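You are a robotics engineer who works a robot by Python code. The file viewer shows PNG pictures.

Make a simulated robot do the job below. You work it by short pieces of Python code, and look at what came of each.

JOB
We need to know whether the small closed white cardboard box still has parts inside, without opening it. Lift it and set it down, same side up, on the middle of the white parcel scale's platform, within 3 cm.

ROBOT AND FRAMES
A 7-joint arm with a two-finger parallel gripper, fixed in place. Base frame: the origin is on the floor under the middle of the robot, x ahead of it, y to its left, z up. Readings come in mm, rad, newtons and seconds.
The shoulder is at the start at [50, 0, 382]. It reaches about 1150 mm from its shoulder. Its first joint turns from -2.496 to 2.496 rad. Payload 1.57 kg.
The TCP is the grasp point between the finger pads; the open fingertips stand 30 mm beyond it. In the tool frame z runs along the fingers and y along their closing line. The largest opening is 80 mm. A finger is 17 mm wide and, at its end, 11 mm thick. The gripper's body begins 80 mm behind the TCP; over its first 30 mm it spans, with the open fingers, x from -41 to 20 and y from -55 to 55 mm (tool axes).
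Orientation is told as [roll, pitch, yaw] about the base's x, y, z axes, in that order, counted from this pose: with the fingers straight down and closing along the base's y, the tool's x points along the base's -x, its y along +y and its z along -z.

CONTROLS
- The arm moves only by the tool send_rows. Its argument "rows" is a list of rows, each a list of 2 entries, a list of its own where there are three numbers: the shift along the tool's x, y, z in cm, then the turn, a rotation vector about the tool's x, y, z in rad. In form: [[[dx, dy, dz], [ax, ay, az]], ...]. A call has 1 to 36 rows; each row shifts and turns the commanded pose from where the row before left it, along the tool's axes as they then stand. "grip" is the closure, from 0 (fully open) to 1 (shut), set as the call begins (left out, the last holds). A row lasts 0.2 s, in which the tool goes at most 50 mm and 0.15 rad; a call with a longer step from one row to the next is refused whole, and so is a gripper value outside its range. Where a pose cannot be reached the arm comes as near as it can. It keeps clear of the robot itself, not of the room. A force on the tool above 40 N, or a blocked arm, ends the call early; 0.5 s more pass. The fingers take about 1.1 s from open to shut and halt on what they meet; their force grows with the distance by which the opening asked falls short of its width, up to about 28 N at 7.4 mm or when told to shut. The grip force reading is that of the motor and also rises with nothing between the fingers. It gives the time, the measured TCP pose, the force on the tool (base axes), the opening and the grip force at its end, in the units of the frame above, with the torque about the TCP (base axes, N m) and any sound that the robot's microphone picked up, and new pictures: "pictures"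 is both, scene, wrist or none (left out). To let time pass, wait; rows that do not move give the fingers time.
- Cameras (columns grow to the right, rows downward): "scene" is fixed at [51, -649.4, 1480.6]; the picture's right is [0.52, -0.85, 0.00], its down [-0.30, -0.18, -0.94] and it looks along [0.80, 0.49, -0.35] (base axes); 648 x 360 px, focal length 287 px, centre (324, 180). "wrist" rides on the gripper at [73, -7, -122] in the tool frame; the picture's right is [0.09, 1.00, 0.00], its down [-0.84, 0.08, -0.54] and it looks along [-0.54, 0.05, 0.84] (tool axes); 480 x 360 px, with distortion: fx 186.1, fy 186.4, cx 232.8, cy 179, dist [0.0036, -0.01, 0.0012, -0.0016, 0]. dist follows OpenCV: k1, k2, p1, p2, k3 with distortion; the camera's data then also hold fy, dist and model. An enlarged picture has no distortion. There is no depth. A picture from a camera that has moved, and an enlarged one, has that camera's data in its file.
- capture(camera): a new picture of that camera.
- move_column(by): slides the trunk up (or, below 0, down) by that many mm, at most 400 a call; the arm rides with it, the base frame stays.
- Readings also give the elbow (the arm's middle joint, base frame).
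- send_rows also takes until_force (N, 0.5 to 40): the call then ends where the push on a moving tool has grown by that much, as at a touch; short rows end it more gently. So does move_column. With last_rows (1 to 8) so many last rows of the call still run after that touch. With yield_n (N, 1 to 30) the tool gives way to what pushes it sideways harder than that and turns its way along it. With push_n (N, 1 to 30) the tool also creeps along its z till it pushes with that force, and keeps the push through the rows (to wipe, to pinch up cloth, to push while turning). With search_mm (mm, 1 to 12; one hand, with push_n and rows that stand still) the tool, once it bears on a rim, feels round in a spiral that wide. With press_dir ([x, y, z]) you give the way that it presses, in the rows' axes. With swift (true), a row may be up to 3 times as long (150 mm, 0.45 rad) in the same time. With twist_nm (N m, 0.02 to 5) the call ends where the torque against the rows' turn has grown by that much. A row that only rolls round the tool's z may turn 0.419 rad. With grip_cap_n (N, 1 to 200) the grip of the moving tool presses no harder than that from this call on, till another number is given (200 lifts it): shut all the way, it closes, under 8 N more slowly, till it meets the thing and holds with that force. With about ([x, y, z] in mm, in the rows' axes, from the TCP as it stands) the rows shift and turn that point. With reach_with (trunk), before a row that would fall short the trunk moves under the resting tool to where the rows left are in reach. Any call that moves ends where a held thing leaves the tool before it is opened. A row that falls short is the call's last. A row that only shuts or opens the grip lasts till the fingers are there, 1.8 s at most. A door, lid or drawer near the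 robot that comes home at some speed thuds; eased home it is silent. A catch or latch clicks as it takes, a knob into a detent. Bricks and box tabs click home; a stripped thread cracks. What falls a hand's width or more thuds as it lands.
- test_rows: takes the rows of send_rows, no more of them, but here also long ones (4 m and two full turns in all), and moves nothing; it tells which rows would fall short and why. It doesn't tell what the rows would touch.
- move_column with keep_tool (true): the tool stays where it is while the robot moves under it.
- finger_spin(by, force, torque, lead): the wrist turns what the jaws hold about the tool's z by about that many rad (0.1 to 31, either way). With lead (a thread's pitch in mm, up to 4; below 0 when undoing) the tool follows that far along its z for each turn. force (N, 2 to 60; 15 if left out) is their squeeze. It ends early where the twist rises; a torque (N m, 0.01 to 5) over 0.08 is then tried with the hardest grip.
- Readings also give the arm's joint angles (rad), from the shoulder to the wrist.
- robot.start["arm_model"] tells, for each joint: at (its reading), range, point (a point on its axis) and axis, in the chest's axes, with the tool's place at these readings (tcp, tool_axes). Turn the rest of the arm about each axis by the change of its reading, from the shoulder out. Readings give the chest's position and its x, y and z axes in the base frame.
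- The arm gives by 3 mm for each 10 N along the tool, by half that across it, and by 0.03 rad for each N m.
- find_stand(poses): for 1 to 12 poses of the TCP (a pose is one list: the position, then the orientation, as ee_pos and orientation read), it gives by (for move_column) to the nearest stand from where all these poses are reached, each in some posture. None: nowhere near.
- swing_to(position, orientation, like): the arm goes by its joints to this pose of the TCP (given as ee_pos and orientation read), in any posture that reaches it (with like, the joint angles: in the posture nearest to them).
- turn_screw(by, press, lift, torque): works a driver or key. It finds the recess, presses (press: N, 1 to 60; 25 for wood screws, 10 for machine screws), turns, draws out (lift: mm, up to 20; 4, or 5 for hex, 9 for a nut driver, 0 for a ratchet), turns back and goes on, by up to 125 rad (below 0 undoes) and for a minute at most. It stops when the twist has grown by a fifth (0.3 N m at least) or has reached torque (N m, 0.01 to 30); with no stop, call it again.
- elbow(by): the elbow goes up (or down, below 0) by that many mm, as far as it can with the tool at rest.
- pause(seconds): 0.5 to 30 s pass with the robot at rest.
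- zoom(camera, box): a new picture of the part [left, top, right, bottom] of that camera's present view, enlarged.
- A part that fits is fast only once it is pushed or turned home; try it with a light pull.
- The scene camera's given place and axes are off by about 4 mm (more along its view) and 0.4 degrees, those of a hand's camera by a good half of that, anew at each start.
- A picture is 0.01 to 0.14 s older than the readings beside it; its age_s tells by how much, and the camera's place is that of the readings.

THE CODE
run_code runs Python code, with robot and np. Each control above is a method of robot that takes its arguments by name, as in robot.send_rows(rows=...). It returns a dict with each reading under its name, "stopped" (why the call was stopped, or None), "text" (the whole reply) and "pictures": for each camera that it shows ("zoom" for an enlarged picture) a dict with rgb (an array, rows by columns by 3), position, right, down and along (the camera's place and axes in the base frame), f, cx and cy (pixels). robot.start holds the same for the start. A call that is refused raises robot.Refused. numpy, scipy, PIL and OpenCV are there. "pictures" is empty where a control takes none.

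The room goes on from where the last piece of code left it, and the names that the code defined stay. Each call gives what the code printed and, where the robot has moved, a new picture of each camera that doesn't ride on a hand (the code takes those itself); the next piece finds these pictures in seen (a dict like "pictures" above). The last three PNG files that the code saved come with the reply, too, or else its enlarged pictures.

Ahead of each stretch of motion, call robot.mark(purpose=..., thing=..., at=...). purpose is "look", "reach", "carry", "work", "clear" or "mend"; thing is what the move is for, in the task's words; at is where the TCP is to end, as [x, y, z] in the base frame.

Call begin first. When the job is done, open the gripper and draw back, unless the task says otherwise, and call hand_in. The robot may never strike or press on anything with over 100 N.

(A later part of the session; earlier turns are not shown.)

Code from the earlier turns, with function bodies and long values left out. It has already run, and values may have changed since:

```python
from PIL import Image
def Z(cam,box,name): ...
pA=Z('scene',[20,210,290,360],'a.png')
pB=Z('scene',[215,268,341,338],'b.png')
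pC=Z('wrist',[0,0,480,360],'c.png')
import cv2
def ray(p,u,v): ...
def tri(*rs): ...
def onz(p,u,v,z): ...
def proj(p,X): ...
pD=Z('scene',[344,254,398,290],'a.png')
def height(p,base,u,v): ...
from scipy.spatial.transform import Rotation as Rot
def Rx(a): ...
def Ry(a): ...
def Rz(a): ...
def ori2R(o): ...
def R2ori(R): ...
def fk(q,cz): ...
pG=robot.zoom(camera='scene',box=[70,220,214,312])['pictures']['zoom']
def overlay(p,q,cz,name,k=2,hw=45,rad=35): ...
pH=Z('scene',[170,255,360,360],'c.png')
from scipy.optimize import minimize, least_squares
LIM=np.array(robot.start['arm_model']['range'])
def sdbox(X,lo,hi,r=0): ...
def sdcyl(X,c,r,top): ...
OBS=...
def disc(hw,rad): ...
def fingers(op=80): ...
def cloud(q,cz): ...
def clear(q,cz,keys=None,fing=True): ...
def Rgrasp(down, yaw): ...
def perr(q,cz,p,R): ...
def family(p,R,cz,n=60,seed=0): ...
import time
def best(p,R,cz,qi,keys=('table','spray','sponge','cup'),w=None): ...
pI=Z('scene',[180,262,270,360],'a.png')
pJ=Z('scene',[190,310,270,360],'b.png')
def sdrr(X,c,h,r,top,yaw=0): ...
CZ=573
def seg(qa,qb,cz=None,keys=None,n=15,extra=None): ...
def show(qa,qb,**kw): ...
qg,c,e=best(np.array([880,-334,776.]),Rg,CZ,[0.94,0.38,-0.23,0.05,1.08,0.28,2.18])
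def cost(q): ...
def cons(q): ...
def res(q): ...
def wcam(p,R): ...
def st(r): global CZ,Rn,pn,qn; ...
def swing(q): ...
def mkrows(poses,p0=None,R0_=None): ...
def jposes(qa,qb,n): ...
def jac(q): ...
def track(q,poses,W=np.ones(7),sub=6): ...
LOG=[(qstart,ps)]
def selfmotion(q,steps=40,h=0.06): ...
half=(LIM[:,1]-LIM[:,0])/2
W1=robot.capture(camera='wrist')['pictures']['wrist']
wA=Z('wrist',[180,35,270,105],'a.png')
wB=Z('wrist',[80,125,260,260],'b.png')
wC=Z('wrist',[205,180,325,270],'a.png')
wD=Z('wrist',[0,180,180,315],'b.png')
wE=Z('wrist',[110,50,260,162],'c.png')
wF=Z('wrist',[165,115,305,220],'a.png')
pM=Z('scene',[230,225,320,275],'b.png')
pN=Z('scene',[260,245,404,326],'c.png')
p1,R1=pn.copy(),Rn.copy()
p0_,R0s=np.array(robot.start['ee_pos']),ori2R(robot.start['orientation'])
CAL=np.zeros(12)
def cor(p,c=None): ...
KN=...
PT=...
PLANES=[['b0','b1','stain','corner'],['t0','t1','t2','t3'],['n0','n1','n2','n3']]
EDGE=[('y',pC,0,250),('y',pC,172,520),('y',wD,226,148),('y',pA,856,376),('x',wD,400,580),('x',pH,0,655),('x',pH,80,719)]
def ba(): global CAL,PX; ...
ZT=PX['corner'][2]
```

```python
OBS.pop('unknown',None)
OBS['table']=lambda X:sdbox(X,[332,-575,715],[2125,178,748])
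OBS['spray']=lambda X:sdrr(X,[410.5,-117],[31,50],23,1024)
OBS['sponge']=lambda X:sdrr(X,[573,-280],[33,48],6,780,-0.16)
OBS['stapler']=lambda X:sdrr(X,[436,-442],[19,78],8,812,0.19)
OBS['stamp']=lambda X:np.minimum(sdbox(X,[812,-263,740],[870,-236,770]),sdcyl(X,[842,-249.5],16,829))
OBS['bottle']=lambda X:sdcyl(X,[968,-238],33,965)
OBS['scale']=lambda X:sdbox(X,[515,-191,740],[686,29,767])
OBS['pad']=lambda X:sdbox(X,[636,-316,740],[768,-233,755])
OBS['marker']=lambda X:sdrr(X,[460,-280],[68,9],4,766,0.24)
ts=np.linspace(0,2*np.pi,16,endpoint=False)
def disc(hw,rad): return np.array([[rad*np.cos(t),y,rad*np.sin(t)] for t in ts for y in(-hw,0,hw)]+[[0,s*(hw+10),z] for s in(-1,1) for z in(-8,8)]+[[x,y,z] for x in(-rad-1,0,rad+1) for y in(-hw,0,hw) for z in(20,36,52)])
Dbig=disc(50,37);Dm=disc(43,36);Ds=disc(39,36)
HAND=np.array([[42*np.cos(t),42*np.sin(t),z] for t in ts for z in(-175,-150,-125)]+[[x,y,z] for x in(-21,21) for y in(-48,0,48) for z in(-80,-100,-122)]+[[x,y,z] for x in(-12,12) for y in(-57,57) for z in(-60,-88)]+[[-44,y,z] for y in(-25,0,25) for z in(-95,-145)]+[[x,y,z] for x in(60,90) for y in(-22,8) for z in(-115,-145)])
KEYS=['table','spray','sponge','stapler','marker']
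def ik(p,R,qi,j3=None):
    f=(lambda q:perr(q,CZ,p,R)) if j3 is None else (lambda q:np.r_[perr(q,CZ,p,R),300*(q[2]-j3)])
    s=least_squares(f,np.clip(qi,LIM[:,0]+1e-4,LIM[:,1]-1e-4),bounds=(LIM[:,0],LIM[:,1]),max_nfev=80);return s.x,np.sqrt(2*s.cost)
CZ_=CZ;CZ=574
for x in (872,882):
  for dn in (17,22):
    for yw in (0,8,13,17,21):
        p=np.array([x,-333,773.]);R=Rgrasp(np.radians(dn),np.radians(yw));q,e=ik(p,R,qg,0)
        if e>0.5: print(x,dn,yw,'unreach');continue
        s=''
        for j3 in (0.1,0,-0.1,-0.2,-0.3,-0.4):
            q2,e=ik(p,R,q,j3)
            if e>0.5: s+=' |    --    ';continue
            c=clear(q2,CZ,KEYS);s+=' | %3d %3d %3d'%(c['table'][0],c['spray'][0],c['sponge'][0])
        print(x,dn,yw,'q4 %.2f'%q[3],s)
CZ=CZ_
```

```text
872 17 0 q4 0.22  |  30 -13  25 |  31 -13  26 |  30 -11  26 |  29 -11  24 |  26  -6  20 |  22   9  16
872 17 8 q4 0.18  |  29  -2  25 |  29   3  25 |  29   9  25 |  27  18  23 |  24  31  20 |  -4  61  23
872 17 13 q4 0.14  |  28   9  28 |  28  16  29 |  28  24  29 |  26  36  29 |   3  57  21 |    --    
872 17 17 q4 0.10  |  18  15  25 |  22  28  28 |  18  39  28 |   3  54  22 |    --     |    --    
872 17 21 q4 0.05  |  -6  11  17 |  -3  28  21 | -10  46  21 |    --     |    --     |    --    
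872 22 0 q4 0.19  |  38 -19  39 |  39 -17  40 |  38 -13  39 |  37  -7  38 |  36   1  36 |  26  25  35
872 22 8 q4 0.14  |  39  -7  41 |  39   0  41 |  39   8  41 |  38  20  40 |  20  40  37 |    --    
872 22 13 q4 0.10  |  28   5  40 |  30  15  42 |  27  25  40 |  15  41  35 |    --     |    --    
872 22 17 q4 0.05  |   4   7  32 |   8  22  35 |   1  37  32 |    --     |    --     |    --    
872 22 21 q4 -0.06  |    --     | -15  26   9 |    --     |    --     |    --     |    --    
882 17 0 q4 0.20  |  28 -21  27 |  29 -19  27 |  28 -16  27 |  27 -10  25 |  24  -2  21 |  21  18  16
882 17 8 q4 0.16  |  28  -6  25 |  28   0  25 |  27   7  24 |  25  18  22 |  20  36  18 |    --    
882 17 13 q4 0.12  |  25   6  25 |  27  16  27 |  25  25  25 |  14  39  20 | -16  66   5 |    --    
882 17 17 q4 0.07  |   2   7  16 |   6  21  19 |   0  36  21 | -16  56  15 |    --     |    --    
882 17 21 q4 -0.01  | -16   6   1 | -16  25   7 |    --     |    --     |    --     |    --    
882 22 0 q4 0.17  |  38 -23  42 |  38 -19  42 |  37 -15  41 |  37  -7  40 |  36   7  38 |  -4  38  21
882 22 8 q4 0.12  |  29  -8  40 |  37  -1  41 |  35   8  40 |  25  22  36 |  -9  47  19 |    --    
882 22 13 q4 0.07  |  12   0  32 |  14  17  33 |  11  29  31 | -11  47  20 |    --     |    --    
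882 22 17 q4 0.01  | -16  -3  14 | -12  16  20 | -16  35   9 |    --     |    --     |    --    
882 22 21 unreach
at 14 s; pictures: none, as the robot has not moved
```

```python
DN=np.radians(18.5);Rg=Rgrasp(DN,np.radians(14));pg=np.array([879,-335,774.])
def scan(poses,qi,j3s=(0.3,0.18,0.08,0,-0.1,-0.2,-0.3),keys=('table','spray','sponge','stapler')):
    q=qi.copy()
    for p,R in poses:
        q,e=ik(p,R,q,0);s=''
        for j3 in j3s:
            q2,e=ik(p,R,q,j3)
            if e>0.5: s+=' |     --     ';continue
            c=clear(q2,CZ,keys);s+=' | %3d %3d %3d'%(c['table'][0],min(c['spray']),min(min(c['sponge']),min(c['stapler'])))
        print(p.round(),s,q[[0,3,4,5,6]].round(2))
    return q
qg,e=ik(pg,Rg,qg,0);print(qg.round(3),clear(qg,CZ))
pp=np.array([815,-362,850.]);qp,e=ik(pp,Rg,qg,0)
qn0,e=ik(pn,Rn,qn,0)
scan(jposes(qn0,qp,8)+[(pp+(pg-pp)*t,Rg) for t in(.33,.66,1)],qn0)
print('place')
for yw in (40,50,60,70,80,90):
    a=np.radians(yw);p=np.array([601-45*np.cos(a),-75-45*np.sin(a),793]);print(yw,end=' ');scan([(p,Rgrasp(DN,a))],np.array([.8,.1,0,.45,1.7,.55,1.3]))
```

```text
[0.627 0.367 0.    0.101 1.113 0.314 1.907] {'table': (25, 8), 'spray': (21, 322), 'cup': (192, 485), 'strip': (317, 401), 'back': (418, 531), 'bottle': (225, 48), 'mug': (314, 142), 'stamp': (124, 21), 'sponge': (30, 107), 'scale': (90, 144), 'monitor': (333, 163), 'stapler': (27, 257), 'pad': (46, 22), 'marker': (45, 194)}
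[ 521. -294. 1090.]  |     --      | 181 124 270 | 183 124 270 | 192 124 270 | 208 124 270 | 222 124 270 |     --      [0.9  0.09 0.61 0.58 2.64]
[ 570. -306. 1066.]  | 129  81 261 | 165 128 261 | 171 131 261 | 181 132 261 | 199 135 261 | 217 135 261 |     --      [0.87 0.09 0.68 0.55 2.54]
[ 617. -316. 1039.]  | 127  68 236 | 150  96 236 | 158 102 236 | 168 106 236 | 183 109 236 | 196 112 236 |     --      [0.85 0.1  0.75 0.51 2.44]
[ 661. -326. 1009.]  | 113  53 217 | 134  77 217 | 143  86 217 | 152  87 217 | 164  88 217 | 174  98 217 |     --      [0.82 0.1  0.82 0.48 2.34]
[ 704. -335.  976.]  |  95  42 176 | 116  66 194 | 126  72 198 | 134  74 199 | 143  78 196 | 150  88 187 |     --      [0.8  0.11 0.89 0.45 2.24]
[ 744. -344.  939.]  |  74  32 132 |  96  55 147 | 107  65 151 | 114  68 152 | 123  74 149 | 123  82 141 |     --      [0.77 0.11 0.96 0.42 2.14]
[ 781. -353.  897.]  |  51  20  88 |  75  43 101 |  86  51 105 |  93  56 105 | 102  64 102 |  96  77  94 |     --      [0.75 0.11 1.03 0.39 2.05]
[ 815. -362.  850.]  |  28   9  47 |  52  32  58 |  64  41  61 |  73  47  60 |  75  56  57 |  67  70  47 |  12 102  15 [0.72 0.12 1.1  0.35 1.95]
[ 836. -353.  825.]  |  16  -3  36 |  40  20  42 |  52  29  45 |  61  36  45 |  60  46  41 |  51  60  33 |   1  89   7 [0.69 0.12 1.11 0.34 1.92]
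[ 857. -344.  800.]  |   7 -14  32 |  27   8  34 |  40  20  34 |  45  27  34 |  43  37  31 |  32  51  22 |     --      [0.66 0.11 1.11 0.33 1.91]
[ 879. -335.  774.]  | -15 -26   9 |  14  -6  24 |  23  11  29 |  25  21  27 |  23  30  19 |   9  46   7 |     --      [0.63 0.1  1.11 0.31 1.91]
place
40 [ 567. -104.  793.]  |  50   0  41 |  48   0  41 |  47   0  41 |  47  -1  41 |  47  -1  41 |  47  -1  41 |  47   0  41 [0.78 0.5  1.35 0.44 1.03]
50 [ 572. -109.  793.]  |  51  25  28 |  49  25  28 |  48  25  28 |  47  25  28 |  47  25  28 |  47  25  28 |  47  25  28 [0.79 0.44 1.24 0.5  1.07]
60 [ 578. -114.  793.]  |  51  46  12 |  49  46  12 |  48  46  12 |  48  46  12 |  48  46  12 |  47  40  12 |  48  25  12 [0.78 0.38 1.17 0.56 1.11]
70 [ 586. -117.  793.]  |  51  68   8 |  50  68   8 |  49  68   8 |  49  64   8 |  48  53   8 |  48  42   8 |     --      [0.77 0.32 1.13 0.62 1.15]
80 [ 593. -119.  793.]  |  52  60  10 |  51  63  10 |  50  61  10 |  50  58  10 |     --      |     --      |     --      [0.74 0.25 1.12 0.68 1.22]
90 [ 601. -120.  793.]  |     --      |     --      |     --      |     --      |     --      |     --      |     --      [0.7  0.24 1.09 0.68 1.18]
at 14 s; pictures: none, as the robot has not moved
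```

```python
qw=qn0+(qp-qn0)*0.75
ps=jposes(qn0,qw,11);print('pred',track(qn,ps)[-1].round(3),track(qn,ps,W=half/half.max())[-1].round(3))
print('worst',min(min(min(v) for v in clear(q,CZ,KEYS).values()) for q in selfmotion(qw,40,0.06)))
robot.mark(purpose='reach',thing='small closed white cardboard box',at=pg.tolist())
LOG.append((qn.copy(),ps))
r=robot.send_rows(rows=mkrows(ps));st(r);print(clear(qn,CZ))
def wcap(name):
    w=robot.capture(camera='wrist')['pictures']['wrist'];w['Rt']=Rn.copy();Image.fromarray(w['rgb']).resize((960,720),Image.LANCZOS).save(name);return w
W2=wcap('a.png');pO=Z('scene',[140,220,392,360],'b.png');overlay(cor(pO)|{'rgb':pO['rgb']},qn,CZ,'c.png',hw=41,rad=36)
```

```text
pred [ 0.148  0.304  0.339 -0.024  0.572  0.514  2.228] [0.249 0.277 0.286 0.033 0.581 0.474 2.185]
worst -16
clock: 16.9
ee_pos: [745.3, -342.2, 937.1]
orientation: [-0.014, 1.16, -2.903]
wrist_force: [0.0, 1.2, 0.3]
ft_torque: [0.02, -0.02, -0.04]
opening: 80.0
grip_force: 0.1
joint angles: [0.143, 0.291, 0.339, -0.007, 0.553, 0.503, 2.211]
elbow: [355.9, -249.5, 942.4]
joints allow a turn about the tool's z of: [0.873, -5.585]
trunk travel left (down, up): [-212.0, -3.0]
chest position: [1.3, -0.7, 577.0]
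chest axes: [[1.0, 0.0, -0.0021], [0.0, 1.0, 0.0009], [0.0021, -0.0009, 1.0]]
model tcp err [-2.3  2.4  2.9]
{'table': (64, 172), 'spray': (21, 229), 'cup': (141, 445), 'strip': (283, 411), 'back': (357, 536), 'bottle': (353, 179), 'mug': (480, 289), 'stamp': (305, 121), 'sponge': (181, 162), 'scale': (194, 191), 'monitor': (457, 283), 'stapler': (125, 202), 'pad': (218, 165), 'marker': (130, 214)}
at 17 s; pictures: scene, a.png, b.png, c.png
```

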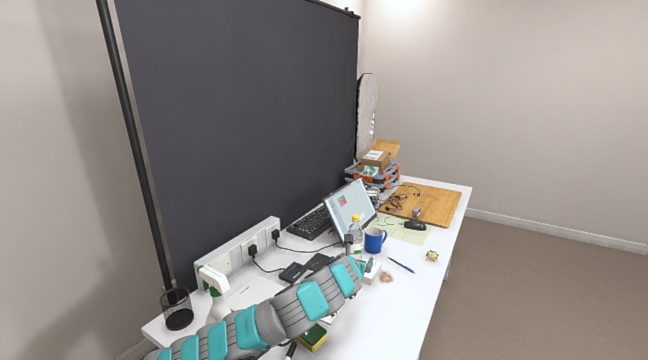

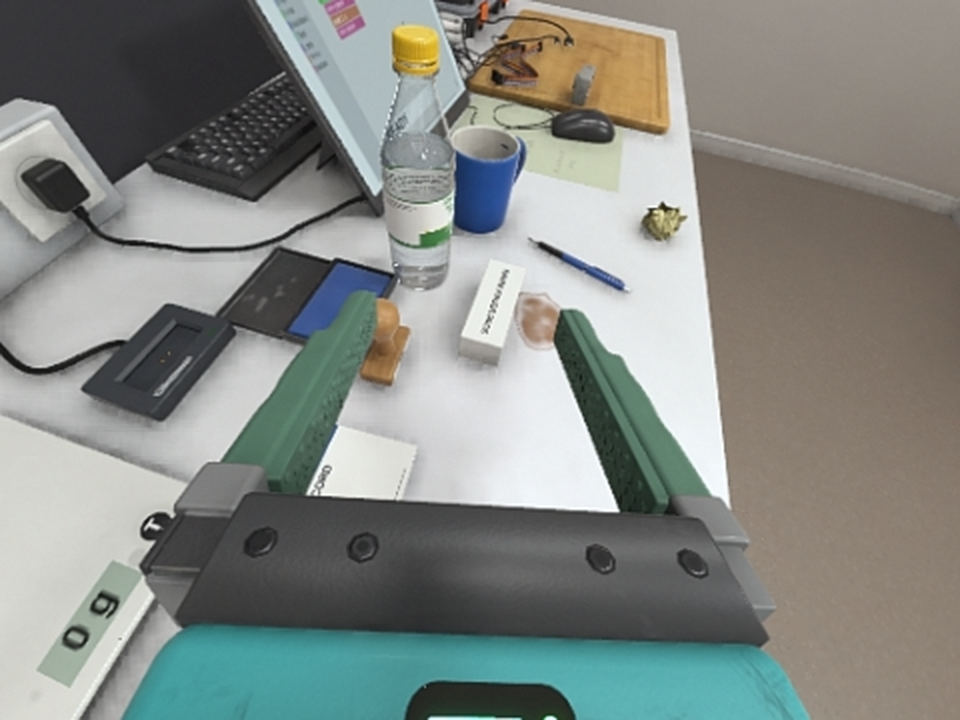

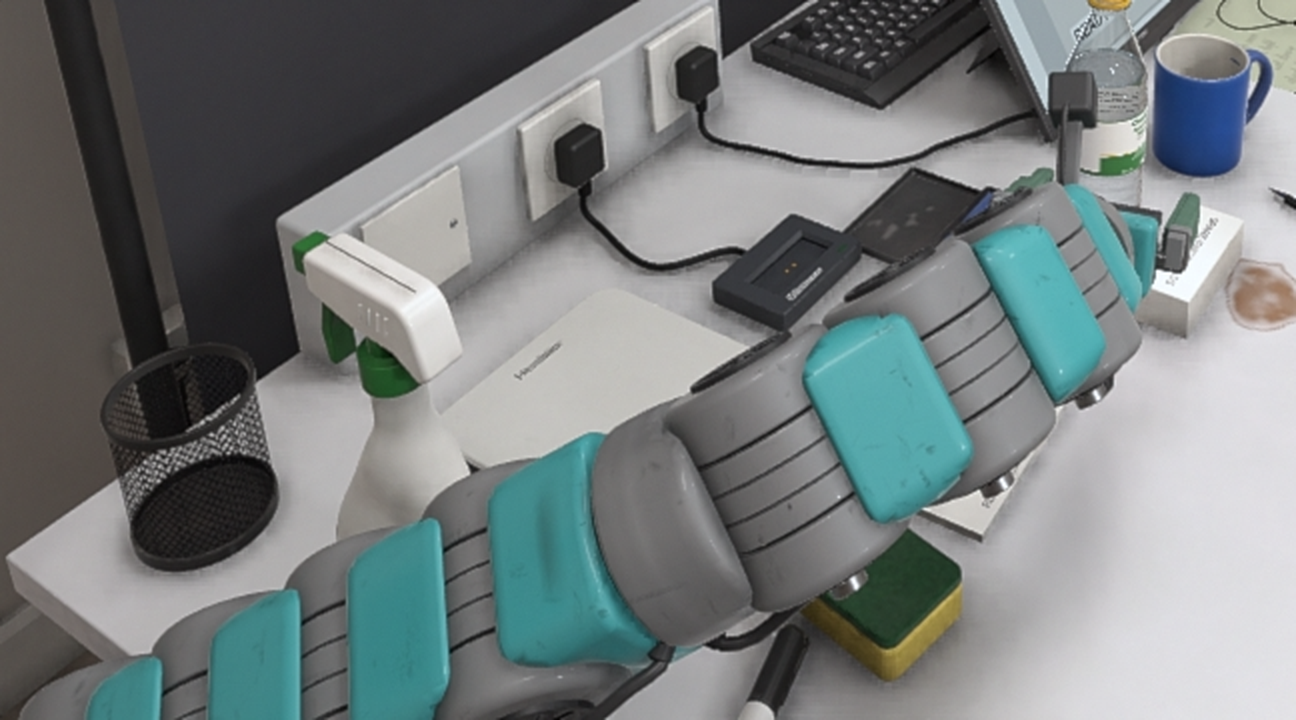

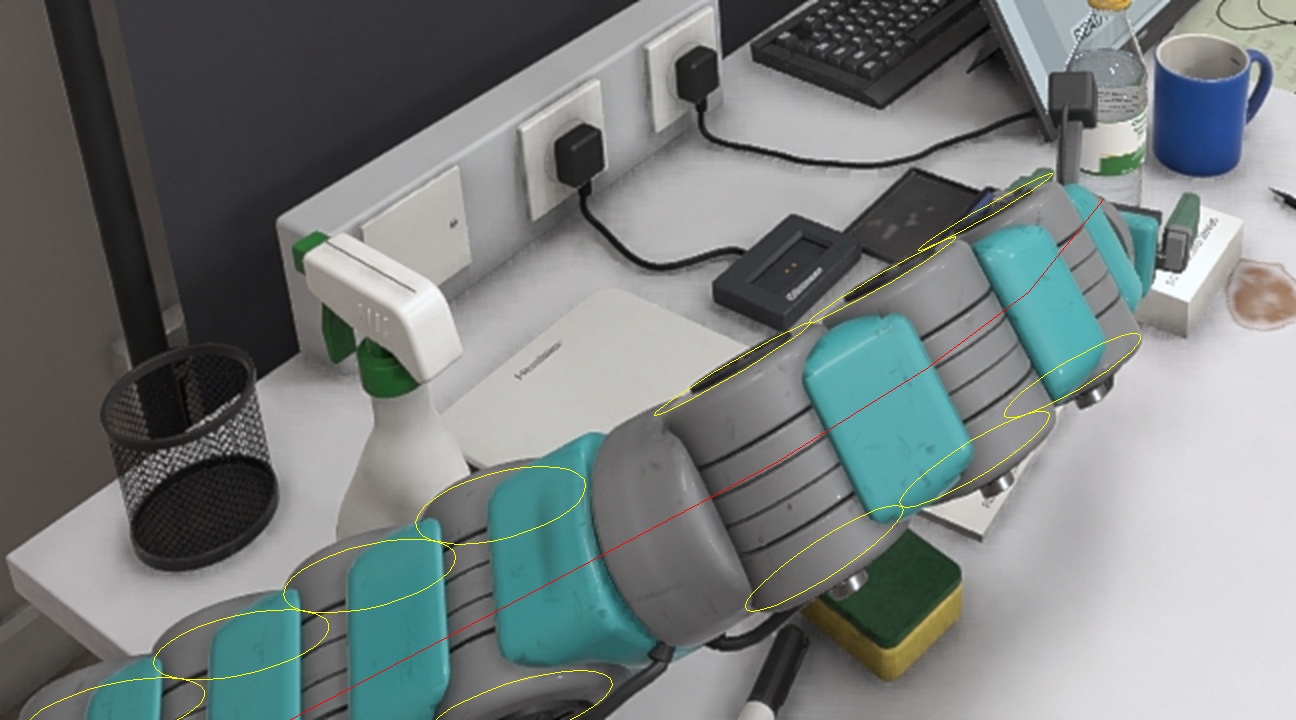

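```python
fam=selfmotion(qn,18,0.08)
for q in fam[10:]:
    c=clear(q,CZ,KEYS);qe=track(q,[(pp,Rg),(pg,Rg)])[-1];ce=clear(qe,CZ,KEYS)
    print(q.round(3),'elb',fk(q,CZ)[0][8].round(1),c['table'][0],c['spray'][0],'-> j3 %.2f'%qe[2],[v[0] for v in ce.values()],'*' if q is qn else '')
wG=Z('wrist',[200,120,300,195],'a.png');wG['Rt']=Rn.copy()
print({n:(2*proj(cor(wG),PX[n])).round().tolist() for n in('t0','t1','t2','t3','b0','b1','stain')})
```

```text
[ 0.315  0.428  0.293 -0.184  0.892  0.596  2.532] elb [ 391.6 -289.   867.7] -14 12 -> j3 0.24 [-16, 23, -14, 32, -8] 
[ 0.263  0.416  0.316 -0.171  0.858  0.594  2.492] elb [ 390.7 -281.2  873.5] -11 7 -> j3 0.27 [-16, 12, -16, 34, -5] 
[ 0.217  0.403  0.336 -0.155  0.818  0.59   2.45 ] elb [ 389.1 -273.5  880.3] -8 4 -> j3 0.30 [-16, -2, -17, 36, -4] 
[ 0.176  0.388  0.351 -0.138  0.773  0.583  2.407] elb [ 386.7 -266.4  888. ] 2 2 -> j3 0.33 [-16, -16, -12, 38, -6] 
[ 0.142  0.372  0.362 -0.119  0.723  0.574  2.364] elb [ 383.3 -259.9  896.8] 9 -1 -> j3 0.34 [-16, -27, -8, 40, -8] 
[ 0.116  0.353  0.368 -0.097  0.671  0.562  2.321] elb [ 378.5 -254.4  906.7] 16 0 -> j3 0.34 [-16, -29, -5, 41, -6] 
[ 0.103  0.332  0.367 -0.071  0.618  0.546  2.279] elb [ 372.1 -250.3  918.1] 30 4 -> j3 0.33 [-16, -27, 0, 41, -7] 
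[ 0.11   0.31   0.358 -0.04   0.575  0.526  2.241] elb [ 364.  -248.5  930.5] 48 11 -> j3 0.32 [-16, -25, 2, 40, -5] 
[ 0.143  0.291  0.339 -0.007  0.553  0.503  2.211] elb [ 355.2 -249.2  942.4] 64 21 -> j3 0.32 [-16, -24, 4, 40, -2] *
[0.196 0.277 0.312 0.022 0.558 0.483 2.19 ] elb [ 347.4 -251.3  952.4] 76 31 -> j3 0.31 [-16, -24, 6, 39, 1] 
[0.256 0.268 0.282 0.045 0.581 0.467 2.176] elb [ 341.5 -253.8  960.1] 84 39 -> j3 0.30 [-15, -26, 9, 38, 6] 
[0.316 0.263 0.251 0.063 0.615 0.454 2.165] elb [ 337.2 -255.9  966. ] 90 45 -> j3 0.28 [-8, -24, 12, 38, 10] 
[0.375 0.259 0.22  0.078 0.653 0.445 2.156] elb [ 333.9 -257.6  970.7] 94 50 -> j3 0.26 [0, -21, 16, 37, 16] 
[0.434 0.257 0.189 0.089 0.696 0.437 2.149] elb [ 331.4 -259.   974.5] 98 54 -> j3 0.23 [6, -15, 20, 37, 23] 
[0.491 0.255 0.158 0.098 0.74  0.431 2.143] elb [ 329.5 -260.2  977.6] 102 58 -> j3 0.19 [12, -8, 23, 37, 29] 
[0.548 0.254 0.126 0.105 0.786 0.426 2.138] elb [ 328.  -261.1  980. ] 105 62 -> j3 0.15 [17, -1, 26, 37, 33] 
[0.604 0.254 0.095 0.11  0.833 0.423 2.135] elb [ 326.9 -262.   981.8] 108 64 -> j3 0.11 [22, 5, 28, 36, 37] 
[0.66  0.253 0.063 0.114 0.88  0.42  2.133] elb [ 325.9 -262.7  983.1] 111 65 -> j3 0.07 [23, 12, 29, 32, 41] 
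[0.715 0.253 0.031 0.116 0.927 0.418 2.133] elb [ 325.2 -263.4  983.8] 114 66 -> j3 0.03 [24, 18, 30, 29, 44] 
[ 0.771  0.253 -0.001  0.116  0.974  0.416  2.136] elb [ 324.6 -264.2  983.9] 117 67 -> j3 -0.02 [25, 22, 30, 25, 46] 
[ 0.828  0.254 -0.034  0.115  1.021  0.416  2.14 ] elb [ 324.1 -265.2  983.4] 119 68 -> j3 -0.07 [23, 27, 29, 22, 45] 
[ 0.885  0.255 -0.066  0.112  1.066  0.415  2.148] elb [ 323.6 -266.4  982.3] 122 70 -> j3 -0.11 [21, 32, 28, 18, 40] 
[ 0.942  0.256 -0.098  0.107  1.109  0.415  2.16 ] elb [ 323.1 -267.9  980.5] 125 72 -> j3 -0.15 [16, 38, 27, 13, 33] 
[ 1.     0.258 -0.131  0.099  1.15   0.415  2.176] elb [ 322.6 -270.   977.9] 128 75 -> j3 -0.19 [12, 44, 26, 9, 25] 
[ 1.059  0.261 -0.163  0.09   1.186  0.415  2.197] elb [ 321.9 -272.8  974.4] 129 77 -> j3 -0.21 [4, 49, 22, 5, 18] 
[ 1.117  0.265 -0.194  0.077  1.216  0.415  2.226] elb [ 321.1 -276.5  969.9] 128 79 -> j3 -0.23 [1, 53, 19, 2, 11] 
[ 1.174  0.271 -0.223  0.06   1.237  0.416  2.262] elb [ 320.2 -281.6  964.2] 124 83 -> j3 -0.24 [-6, 56, 17, 0, 5] 
{'t0': [293.0, 459.0], 't1': [490.0, 519.0], 't2': [603.0, 142.0], 't3': [435.0, 96.0], 'b0': [283.0, 553.0], 'b1': [464.0, 608.0], 'stain': [703.0, 258.0]}
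at 17 s; pictures: a.png
```

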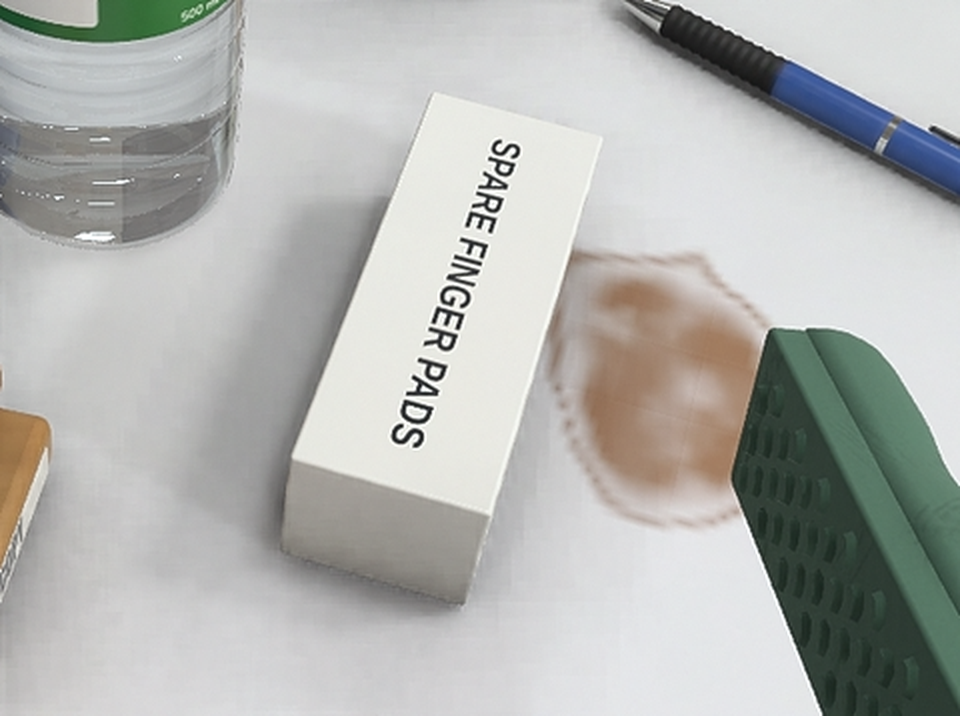

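```python
for n,uv in {'t0':(292,458),'t1':(489,514),'t2':(602,136),'t3':(434,93),'b0':(282,551),'b1':(463,603),'stain':(701,253)}.items(): PT[n].append((wG,)+uv)
ba()
r=robot.elbow(by=45);st(r);print(clear(qn,CZ))
```

```text
6.509075253930001 223 [ 1.5985  0.9212 -0.6508  0.0022 -0.002  -0.0057  2.4685 -0.8611  2.2158  0.0029  0.0027 -0.0008] 0.004575123753695292
{'t0': [869.7, -312.0, 780.7], 't1': [869.6, -351.3, 780.8], 't2': [979.4, -351.1, 780.7], 't3': [979.5, -311.9, 780.7], 'b0': [869.9, -312.1, 748.5], 'b1': [870.0, -351.0, 748.5], 'stain': [985.9, -381.3, 748.4], 'corner': [331.5, 177.2, 748.4], 'n0': [764.5, -232.7, 754.8], 'n1': [767.9, -308.2, 754.8], 'n2': [641.3, -314.7, 754.9], 'n3': [637.3, -239.2, 754.8], 'pin0': [767.9, -74.2, 763.6], 'pin1': [775.8, -74.2, 763.1], 'pen': [1067.2, -341.1, 753.0], 'T': [657.9, -164.3, 767.9], 'H': [582.4, 11.2, 766.6], 'r': [622.1, 11.4, 766.5], 'head': [411.3, -73.8, 1020.0], 'screw': [631.3, 121.3, 817.0], 'knob': [842.4, -249.0, 811.8], 'cap': [480.7, -274.4, 763.2]}
clock: 18.3
ee_pos: [746.2, -342.5, 936.2]
orientation: [-0.01, 1.159, -2.901]
wrist_force: [-1.4, 0.9, 0.6]
ft_torque: [-0.02, 0.04, 0.0]
opening: 80.0
grip_force: 0.1
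joint angles: [0.532, 0.255, 0.133, 0.103, 0.773, 0.428, 2.142]
elbow: [330.6, -260.0, 980.0]
trunk travel left (down, up): [-212.0, -3.0]
chest position: [1.2, -0.7, 577.2]
chest axes: [[1.0, 0.0004, -0.0019], [-0.0004, 1.0, 0.001], [0.0019, -0.001, 1.0]]
model tcp err [-2.1  4.5  3. ]
{'table': (104, 171), 'spray': (60, 228), 'cup': (200, 444), 'strip': (339, 409), 'back': (409, 534), 'bottle': (352, 178), 'mug': (479, 287), 'stamp': (304, 119), 'sponge': (180, 162), 'scale': (238, 190), 'monitor': (455, 281), 'stapler': (151, 203), 'pad': (216, 165), 'marker': (184, 214)}
at 18 s; pictures: scene
```

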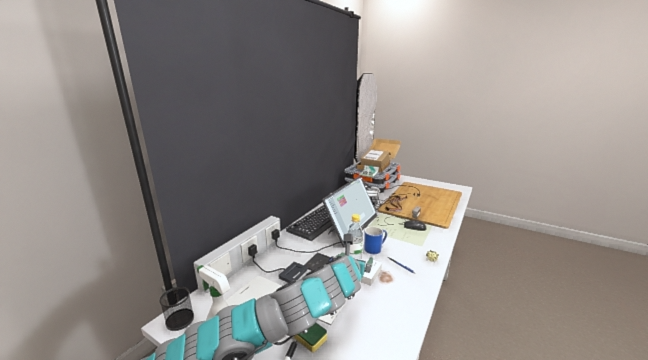

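```python
r=robot.elbow(by=20);st(r);print(clear(qn,CZ))
```

```text
clock: 18.8
ee_pos: [744.5, -341.6, 936.5]
orientation: [-0.01, 1.161, -2.901]
wrist_force: [-0.3, 0.0, 0.0]
ft_torque: [0.01, 0.04, 0.02]
opening: 80.0
grip_force: 0.0
joint angles: [0.532, 0.255, 0.134, 0.103, 0.773, 0.428, 2.14]
elbow: [330.6, -260.0, 980.0]
trunk travel left (down, up): [-212.0, -3.0]
chest position: [1.2, -0.8, 577.2]
chest axes: [[1.0, -0.0001, -0.0019], [0.0001, 1.0, 0.001], [0.0019, -0.001, 1.0]]
model tcp err [-0.9  2.6  2.8]
{'table': (104, 171), 'spray': (60, 229), 'cup': (200, 445), 'strip': (339, 410), 'back': (409, 535), 'bottle': (353, 179), 'mug': (479, 288), 'stamp': (304, 120), 'sponge': (181, 162), 'scale': (238, 190), 'monitor': (456, 282), 'stapler': (151, 202), 'pad': (217, 165), 'marker': (184, 214)}
at 19 s; pictures: scene
```

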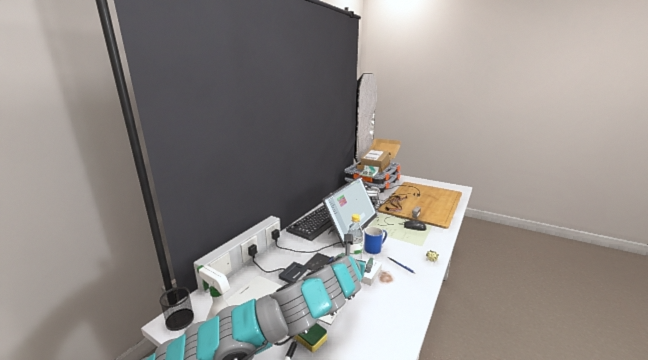

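```python
def fkJ(q):
    P,R,Rs=fk(q,CZ);T=P[-1];J=np.zeros((6,7))
    idx=[0,0,1,2,3,4,5,6,7,8,9,10,11,12,13];col=[0,1,1,1,2,2,3,3,3,3,4,5,5,5,6]
    A=np.array([[0,0,-1.]]+[Rs[i][:,k] for i,k in zip(idx[1:],[1,1,1,0,0,1,1,1,1,2,1,1,1,2])])
    M=np.c_[np.cross(A,T-P[idx]),200*A]
    for m,c in zip(M,col): J[:,c]+=m
    return T,R,J
def logR(R):
    v=np.array([R[2,1]-R[1,2],R[0,2]-R[2,0],R[1,0]-R[0,1]])/2;s=np.linalg.norm(v);return v if s<1e-9 else v/s*np.arctan2(s,(np.trace(R)-1)/2)
def track(q,poses,sub=2,lam=4,its=3,k=0,rest=None):
    q=q.copy();out=[];p,R,_=fkJ(q)
    for p2,R2 in poses:
        rv=logR(R.T@R2)
        for t in np.linspace(0,1,sub+1)[1:]:
            pt=p+(p2-p)*t;Rt=R@cv2.Rodrigues(rv*t)[0]
            for it in range(its):
                T,Rq,J=fkJ(q);Jp=J.T@np.linalg.inv(J@J.T+lam*np.eye(6));dq=-Jp@np.r_[T-pt,200*logR(Rq@Rt.T)]
                if k and it==0: dq+=k*(np.eye(7)-Jp@J)@(rest-q)
                q=np.clip(q+dq,LIM[:,0],LIM[:,1])
        p,R=p2,R2;out.append(q.copy())
    return out
print('actual [0.143, 0.291, 0.339, -0.007, 0.553, 0.503, 2.211]')
for sub in (1,2,4): print(sub,track(*LOG[1],sub=sub)[-1].round(3))
for k in (0.01,0.03,0.1,0.5): print('rest=start',k,track(*LOG[1],k=k,rest=LOG[1][0])[-1].round(3))
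from scipy.interpolate import CubicSpline
def spline(poses,n):
    Rr=poses[0][1];Y=np.array([np.r_[p,300*logR(Rr.T@R)] for p,R in poses]);s=np.r_[0,np.cumsum(np.linalg.norm(np.diff(Y,axis=0),axis=1))]
    cs=CubicSpline(s,Y,bc_type='natural');return [(y[:3],Rr@cv2.Rodrigues(y[3:]/300)[0]) for y in cs(np.linspace(0,s[-1],n+1)[1:])],s[-1]
pg=np.array([879,-334.5,774.]);pp=np.array([835,-350,820.])
pm=(pn+pp)/2;Rm=Rg
def path(x): return spline([(pn,Rn),(pm+100*x[:3],cv2.Rodrigues(x[3:6]/3)[0]@Rm),(pp,Rg)],12)
def endq(x): return track(track(qn,path(x)[0])[-1],[(pg,Rg)],sub=6)[-1]
print('base',endq(np.zeros(6)).round(3))
for i in range(6):
    print(i,[endq(np.eye(6)[i]*a)[2].round(3) for a in(-1.5,-1,-.5,.5,1,1.5)])
```

```text
actual [0.143, 0.291, 0.339, -0.007, 0.553, 0.503, 2.211]
1 [ 0.149  0.304  0.338 -0.024  0.572  0.514  2.228]
2 [ 0.149  0.304  0.339 -0.024  0.572  0.514  2.228]
4 [ 0.149  0.304  0.339 -0.024  0.572  0.514  2.228]
rest=start 0.01 [ 0.151  0.303  0.337 -0.022  0.57   0.512  2.226]
rest=start 0.03 [ 0.155  0.301  0.335 -0.018  0.569  0.51   2.223]
rest=start 0.1 [ 0.161  0.298  0.332 -0.014  0.567  0.507  2.219]
rest=start 0.5 [ 0.158  0.3    0.334 -0.016  0.568  0.508  2.221]
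base [0.371 0.373 0.169 0.081 0.969 0.339 1.913]
0 [np.float64(0.192), np.float64(0.185), np.float64(0.177), np.float64(0.166), np.float64(-0.276), np.float64(0.056)]
1 [np.float64(-0.628), np.float64(0.024), np.float64(0.169), np.float64(0.177), np.float64(0.185), np.float64(0.193)]
2 [np.float64(0.179), np.float64(0.178), np.float64(0.175), np.float64(0.166), np.float64(0.339), np.float64(0.084)]
3 [np.float64(0.164), np.float64(0.165), np.float64(0.166), np.float64(0.174), np.float64(0.182), np.float64(0.191)]
4 [np.float64(0.168), np.float64(0.174), np.float64(0.175), np.float64(0.155), np.float64(0.026), np.float64(-0.628)]
5 [np.float64(0.222), np.float64(0.196), np.float64(0.18), np.float64(0.173), np.float64(0.33), np.float64(0.333)]
at 19 s; pictures: none, as the robot has not moved
```

```python
def off(): return fk(qn,CZ)[0][-1]-pn
def mod(poses):
    e=off();dR=fk(qn,CZ)[1]@Rn.T;return [(p+e,dR@R) for p,R in poses]
def grad(q):
    n=np.linalg.svd(fkJ(q)[2])[2][-1];g=(fk(q+1e-4*n,CZ)[0][8][2]-fk(q,CZ)[0][8][2])/1e-4;return abs(g),n*np.sign(g)
G0=grad(qn)[0];print('G0',G0)
def simelbow(q):
    q=q.copy();p,R,_=fkJ(q)
    for i in range(300):
        g,n=grad(q)
        if g<G0: break
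        q=q+0.005*n
        for it in range(2):
            T,Rq,J=fkJ(q);q=q-np.linalg.pinv(J)@np.r_[T-p,200*logR(Rq@R.T)]
    return q
def mins(qs,keys=None):
    cs=[clear(q,CZ,keys) for q in qs];return {k:(min(c[k][0] for c in cs),min(c[k][1] for c in cs)) for k in cs[0]}
for yw in (13,15):
  Rg=Rgrasp(DN,np.radians(yw))
  for x in (862,868,872,876,880):
    pp=np.array([x,-342,835.]);ps,_=spline([(pn,Rn),((pn+pp)/2+[5,-8,8],Rg),(pp,Rg)],10);qs=track(qn,mod(ps),sub=4,its=6)
    qe=simelbow(qs[-1]);qf=track(qe,mod([(pg,Rg)]),sub=10)[-1]
    print(yw,x,qs[-1][2:4].round(3),[v[0] for v in mins(qs,KEYS).values()],'elbow',qe[2:4].round(3),'grasp',qf[2:4].round(3),[v[0] for v in clear(qf,CZ,KEYS).values()])
```

```text
G0 28.37762358353757
13 862 [0.136 0.054] [26, 8, 73, 47, 60] elbow [0.085 0.065] grasp [0.104 0.108] [28, 6, 34, 40, 47]
13 868 [0.127 0.034] [18, 5, 65, 44, 48] elbow [0.075 0.045] grasp [0.098 0.108] [29, 6, 34, 39, 47]
13 872 [0.119 0.017] [10, 5, 59, 41, 39] elbow [0.068 0.029] grasp [0.092 0.109] [30, 7, 34, 39, 48]
13 876 [ 0.11  -0.003] [1, 2, 52, 37, 29] elbow [0.058 0.01 ] grasp [0.082 0.11 ] [31, 9, 34, 38, 48]
13 880 [ 0.093 -0.033] [-14, -1, 43, 34, 15] elbow [ 0.048 -0.018] grasp [0.071 0.112] [31, 10, 35, 37, 49]
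15 862 [0.135 0.023] [13, 9, 64, 36, 43] elbow [0.074 0.038] grasp [0.087 0.09 ] [20, 11, 29, 32, 38]
15 868 [ 0.121 -0.006] [0, 4, 54, 30, 27] elbow [0.061 0.011] grasp [0.076 0.091] [21, 12, 29, 31, 39]
15 872 [ 0.101 -0.035] [-13, 3, 46, 26, 14] elbow [ 0.049 -0.016] grasp [0.062 0.092] [21, 15, 30, 30, 40]
15 876 [ 0.051 -0.119] [-16, 6, 20, 20, -5] elbow [ 0.051 -0.119] grasp [ 0.065 -0.208] [-16, 47, -14, 20, -8]
15 880 [ 0.02  -0.022] [-16, 10, 48, 15, 17] elbow [ 0.02  -0.022] grasp [0.001 0.094] [23, 23, 30, 25, 44]
at 19 s; pictures: none, as the robot has not moved
```

```python
Rg=Rgrasp(DN,np.radians(13));t=time.time()
def line(a,b,n):
    rv=logR(a[1].T@b[1]);return [(a[0]+(b[0]-a[0])*s,a[1]@cv2.Rodrigues(rv*s)[0]) for s in np.linspace(0,1,n+1)[1:]]
def xmax(y,z,R):
    e=off()
    s=minimize(lambda v:-v[7],np.r_[qn,7.8],method='SLSQP',constraints=[{'type':'eq','fun':lambda v:perr(v[:7],CZ,np.array([100*v[7],y,z])+e,R)/100}]);return 100*s.x[7]
for z in (870,):
 for yw in (13,20,27):
  for y in (-360,-390,-420,-450):
    Re=Rgrasp(DN,np.radians(yw));xm=xmax(y,z,Re)
    for sl in (6,12):
        pe=np.array([xm-sl,y,z]);qs=track(qn,mod(line((pn,Rn),(pe,Re),6)),sub=4,its=5);qe=simelbow(qs[-1]);q2=track(qe,mod(line((pe,Re),(pg,Rg),6)),sub=4,its=5)
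        print(yw,pe.round(),qs[-1][2:4].round(3),[v[0] for v in mins(qs,KEYS[:4]).values()],'elbow',qe[2:4].round(3),'grasp',q2[-1][2:4].round(3),[v[0] for v in mins(q2,KEYS[:4]).values()])
print(time.time()-t)
```

```text
13 [ 845. -360.  870.] [ 0.12  -0.014] [11, 17, 87, 40] elbow [0.06  0.005] grasp [0.067 0.112] [30, 10, 35, 36]
13 [ 839. -360.  870.] [0.133 0.016] [27, 21, 97, 51] elbow [0.071 0.032] grasp [0.079 0.111] [31, 9, 35, 37]
13 [ 821. -390.  870.] [ 0.138 -0.028] [6, 31, 95, 27] elbow [0.06  0.003] grasp [0.036 0.114] [32, 13, 35, 32]
13 [ 815. -390.  870.] [0.157 0.004] [24, 33, 107, 41] elbow [0.074 0.03 ] grasp [0.052 0.113] [32, 11, 35, 33]
13 [ 795. -420.  870.] [ 0.148 -0.04 ] [5, 48, 106, 28] elbow [0.062 0.002] grasp [0.007 0.114] [33, 15, 35, 29]
13 [ 789. -420.  870.] [ 0.177 -0.012] [20, 48, 118, 40] elbow [0.075 0.028] grasp [0.022 0.114] [32, 14, 35, 30]
13 [ 765. -450.  870.] [ 0.149 -0.048] [8, 61, 127, 25] elbow [0.063 0.   ] grasp [-0.023  0.113] [33, 17, 35, 27]
13 [ 759. -450.  870.] [ 0.19  -0.028] [18, 63, 133, 34] elbow [0.074 0.026] grasp [-0.01   0.114] [33, 16, 35, 28]
20 [ 813. -360.  870.] [ 0.147 -0.033] [3, 31, 94, 24] elbow [0.064 0.004] grasp [0.028 0.114] [32, 13, 35, 32]
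20 [ 807. -360.  870.] [ 0.171 -0.002] [22, 32, 107, 39] elbow [0.076 0.031] grasp [0.04  0.113] [32, 12, 35, 32]
20 [ 787. -390.  870.] [ 0.153 -0.043] [4, 47, 106, 26] elbow [0.064 0.003] grasp [-0.004  0.114] [33, 16, 35, 29]
20 [ 781. -390.  870.] [ 0.187 -0.017] [18, 48, 117, 39] elbow [0.076 0.029] grasp [0.01  0.114] [32, 15, 35, 30]
20 [ 757. -420.  870.] [ 0.152 -0.047] [8, 61, 129, 26] elbow [0.066 0.001] grasp [-0.03   0.113] [33, 18, 35, 27]
20 [ 751. -420.  870.] [ 0.196 -0.03 ] [17, 64, 134, 34] elbow [0.076 0.026] grasp [-0.019  0.113] [33, 17, 35, 28]
20 [ 723. -450.  870.] [ 0.15  -0.048] [18, 67, 158, 23] elbow [ 0.067 -0.001] grasp [-0.059  0.11 ] [32, 21, 34, 26]
20 [ 717. -450.  870.] [ 0.196 -0.038] [22, 68, 160, 31] elbow [0.078 0.024] grasp [-0.047  0.111] [32, 19, 35, 27]
27 [ 777. -360.  870.] [ 0.156 -0.042] [4, 47, 107, 26] elbow [0.068 0.003] grasp [-0.008  0.114] [33, 16, 35, 29]
27 [ 771. -360.  870.] [ 0.194 -0.019] [16, 48, 117, 38] elbow [0.079 0.03 ] grasp [0.003 0.114] [33, 15, 35, 30]
27 [ 747. -390.  870.] [ 0.155 -0.045] [9, 61, 130, 27] elbow [0.069 0.002] grasp [-0.036  0.112] [33, 18, 35, 27]
27 [ 741. -390.  870.] [ 0.2  -0.03] [17, 63, 135, 34] elbow [0.081 0.027] grasp [-0.023  0.113] [33, 17, 35, 28]
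27 [ 713. -420.  870.] [ 0.152 -0.045] [20, 67, 160, 24] elbow [0.069 0.   ] grasp [-0.065  0.109] [32, 21, 34, 26]
27 [ 707. -420.  870.] [ 0.199 -0.035] [23, 68, 162, 33] elbow [0.08  0.024] grasp [-0.053  0.11 ] [32, 20, 35, 26]
27 [ 675. -450.  870.] [ 0.148 -0.044] [33, 72, 174, 49] elbow [ 0.069 -0.002] grasp [-0.093  0.104] [30, 24, 33, 21]
27 [ 669. -450.  870.] [ 0.195 -0.037] [36, 73, 174, 51] elbow [0.079 0.021] grasp [-0.083  0.106] [31, 23, 34, 22]
1.8813555240631104
at 19 s; pictures: none, as the robot has not moved
```

```python
Rg=Rgrasp(DN,np.radians(14));pg=np.array([877.5,-334.5,774.])
Re=Rgrasp(DN,np.radians(20));pe=np.array([xmax(-410,905,Re)-9,-410,905.]);ps=line((pn,Rn),(pe,Re),5)
qs=track(qn,mod(ps),sub=4,its=5);qe=simelbow(qs[-1]);q2=track(qe,mod(line((pe,Re),(pg,Rg),6)),sub=4,its=5)
m=mins(qs);print(pe,qs[-1].round(3),m,'elbow',qe.round(3),'grasp',q2[-1].round(3),mins(q2))
if min(min(v) for v in m.values())>25:
    LOG.append((qn.copy(),mod(ps)))
    r=robot.send_rows(rows=mkrows(ps));st(r)
    qe=simelbow(qn);print('elbow pred',qe.round(3),grad(qn)[0])
    if not r['stopped'] and np.abs(qn-qs[-1]).max()<0.1:
        r=robot.elbow(by=60);st(r)
    print(clear(qn,CZ))
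```

```text
[ 738.58072562 -410.          905.        ] [ 0.601  0.381  0.176 -0.04   1.022  0.525  2.159] {'table': (29, 142), 'spray': (64, 241), 'cup': (195, 455), 'strip': (333, 423), 'back': (406, 548), 'bottle': (359, 184), 'mug': (482, 291), 'stamp': (307, 120), 'sponge': (153, 149), 'scale': (176, 191), 'monitor': (464, 290), 'stapler': (57, 154), 'pad': (212, 139), 'marker': (63, 213)} elbow [0.769 0.352 0.072 0.014 1.075 0.489 2.09 ] grasp [ 0.658  0.361 -0.021  0.107  1.139  0.312  1.897] {'table': (31, 11), 'spray': (21, 293), 'cup': (195, 482), 'strip': (319, 398), 'back': (420, 528), 'bottle': (226, 49), 'mug': (315, 144), 'stamp': (126, 18), 'sponge': (34, 96), 'scale': (93, 141), 'monitor': (334, 163), 'stapler': (27, 159), 'pad': (45, 20), 'marker': (51, 184)}
clock: 21.0
ee_pos: [738.4, -410.5, 908.8]
orientation: [-0.014, 1.255, -2.806]
wrist_force: [0.0, -1.4, -0.2]
ft_torque: [0.0, -0.01, -0.04]
opening: 80.0
grip_force: 0.0
joint angles: [0.604, 0.374, 0.175, -0.028, 1.019, 0.518, 2.145]
elbow: [349.6, -340.4, 889.5]
joints allow a turn about the tool's z of: [0.873, -5.236]
trunk travel left (down, up): [-212.0, -3.0]
chest position: [1.2, -1.1, 577.2]
chest axes: [[1.0, 0.0, -0.002], [0.0, 1.0, 0.0016], [0.002, -0.0016, 1.0]]
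model tcp err [-1.   0.5 -1. ]
elbow pred [0.769 0.351 0.074 0.018 1.079 0.486 2.09 ] 164.14623701393793
clock: 21.8
ee_pos: [737.8, -410.6, 907.7]
orientation: [-0.012, 1.254, -2.802]
wrist_force: [-0.2, -0.1, -0.5]
ft_torque: [0.0, 0.0, -0.01]
opening: 80.0
grip_force: 0.1
joint angles: [0.716, 0.354, 0.106, 0.009, 1.054, 0.494, 2.094]
elbow: [341.7, -340.1, 902.5]
out of reach, approached as far as the arm can: row 1
trunk travel left (down, up): [-212.0, -3.0]
chest position: [1.3, -1.1, 576.6]
chest axes: [[1.0, 0.0005, -0.002], [-0.0004, 1.0, 0.0016], [0.002, -0.0016, 1.0]]
model tcp err [-0.7  1.4  1. ]
{'table': (57, 143), 'spray': (89, 296), 'cup': (225, 500), 'strip': (363, 476), 'back': (424, 604), 'bottle': (392, 213), 'mug': (497, 307), 'stamp': (327, 140), 'sponge': (172, 151), 'scale': (199, 210), 'monitor': (504, 325), 'stapler': (77, 153), 'pad': (218, 141), 'marker': (89, 222)}
at 22 s; pictures: scene
```

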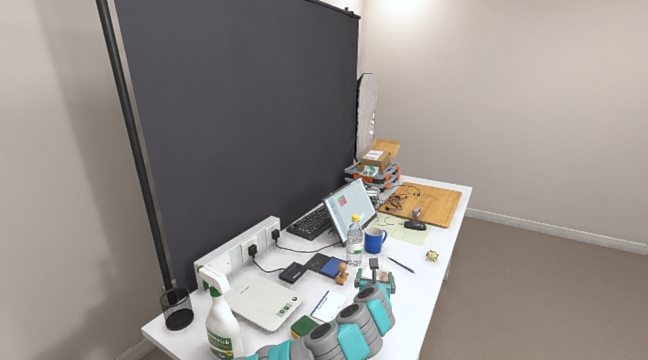

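```python
print(grad(qn)[0])
def boxsd(X): return sdbox(X,[869.5,-351.4,740],[979.5,-312,780.7])
def fdense(op): return np.array([[x,s*(op/2+t),z] for x in(-8.5,0,8.5) for s in(-1,1) for t in(0,12) for z in np.arange(-70,31,10)])
for yw in (14,15,16):
    Rg=Rgrasp(DN,np.radians(yw));pg=np.array([877,-333.5,774.]);pp=np.array([845,-344,800.])
    ps,L=spline([(pn,Rn),((pn+pp)/2+[-4,4,-6],Rgrasp(DN,np.radians(yw+2))),(pp,Rg)],8);ps2=line((pp,Rg),(pg,Rg),4)
    qs=track(qn,mod(ps+ps2),sub=4,its=5)
    print(yw,qs[7].round(3),[v[0] for v in mins(qs[:8],KEYS).values()],qs[-1].round(3),mins(qs[8:],KEYS+['stamp','pad']),[round(boxsd(p+fdense(80)@R.T).min()) for p,R in ps2])
```

```text
54.75833965874699
14 [0.588 0.324 0.053 0.143 1.099 0.322 1.833] [56, 24, 60, 41, 77] [0.574 0.357 0.035 0.114 1.101 0.312 1.873] {'table': (31, 9), 'spray': (15, 303), 'sponge': (34, 90), 'stapler': (32, 230), 'marker': (50, 178), 'stamp': (125, 17), 'pad': (42, 19)} [16, 16, 16, 13]
15 [0.593 0.33  0.053 0.134 1.098 0.332 1.84 ] [53, 26, 63, 37, 76] [0.58  0.364 0.034 0.104 1.098 0.322 1.883] {'table': (26, 9), 'spray': (18, 305), 'sponge': (32, 91), 'stapler': (28, 230), 'marker': (46, 179), 'stamp': (127, 17), 'pad': (45, 20)} [16, 16, 15, 13]
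16 [0.599 0.336 0.052 0.125 1.097 0.341 1.848] [50, 28, 65, 33, 75] [0.585 0.37  0.033 0.094 1.095 0.332 1.895] {'table': (21, 9), 'spray': (20, 307), 'sponge': (29, 93), 'stapler': (23, 230), 'marker': (41, 181), 'stamp': (128, 16), 'pad': (48, 22)} [16, 17, 15, 12]
at 22 s; pictures: none, as the robot has not moved
```

```python
yw=15;Rg=Rgrasp(DN,np.radians(yw))
ps,L=spline([(pn,Rn),((pn+pp)/2+[-4,4,-6],Rgrasp(DN,np.radians(yw+2))),(pp,Rg)],10)
LOG.append((qn.copy(),mod(ps)))
r=robot.send_rows(rows=mkrows(ps));st(r);print(clear(qn,CZ))
W3=wcap('a.png');wH=Z('wrist',[160,70,320,190],'b.png');wH['Rt']=Rn.copy();pO=Z('scene',[170,220,422,360],'c.png')
print({n:(2*proj(cor(wH),PX[n])).round().tolist() for n in('t0','t1','t2','t3','b0','b1','stain')})
```

```text
clock: 24.3
ee_pos: [846.4, -342.4, 799.2]
orientation: [0.023, 1.246, -2.857]
wrist_force: [-0.3, 0.1, -1.0]
ft_torque: [0.01, 0.01, -0.01]
opening: 80.0
grip_force: 0.0
joint angles: [0.569, 0.328, 0.068, 0.134, 1.08, 0.333, 1.833]
elbow: [403.0, -277.9, 886.2]
joints allow a turn about the tool's z of: [1.047, -5.585]
trunk travel left (down, up): [-212.0, -3.0]
chest position: [1.5, -0.9, 576.6]
chest axes: [[1.0, 0.0, -0.0025], [0.0, 1.0, 0.0011], [0.0025, -0.0011, 1.0]]
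model tcp err [-2.7  1.4  5.1]
{'table': (53, 38), 'spray': (24, 299), 'cup': (190, 474), 'strip': (319, 407), 'back': (412, 537), 'bottle': (260, 83), 'mug': (353, 178), 'stamp': (166, 20), 'sponge': (64, 90), 'scale': (126, 141), 'monitor': (368, 195), 'stapler': (39, 222), 'pad': (71, 46), 'marker': (77, 176)}
{'t0': [285.0, 547.0], 't1': [525.0, 618.0], 't2': [647.0, 254.0], 't3': [472.0, 210.0], 'b0': [287.0, 671.0], 'b1': [495.0, 734.0], 'stain': [742.0, 393.0]}
at 24 s; pictures: scene, a.png, b.png, c.png
```

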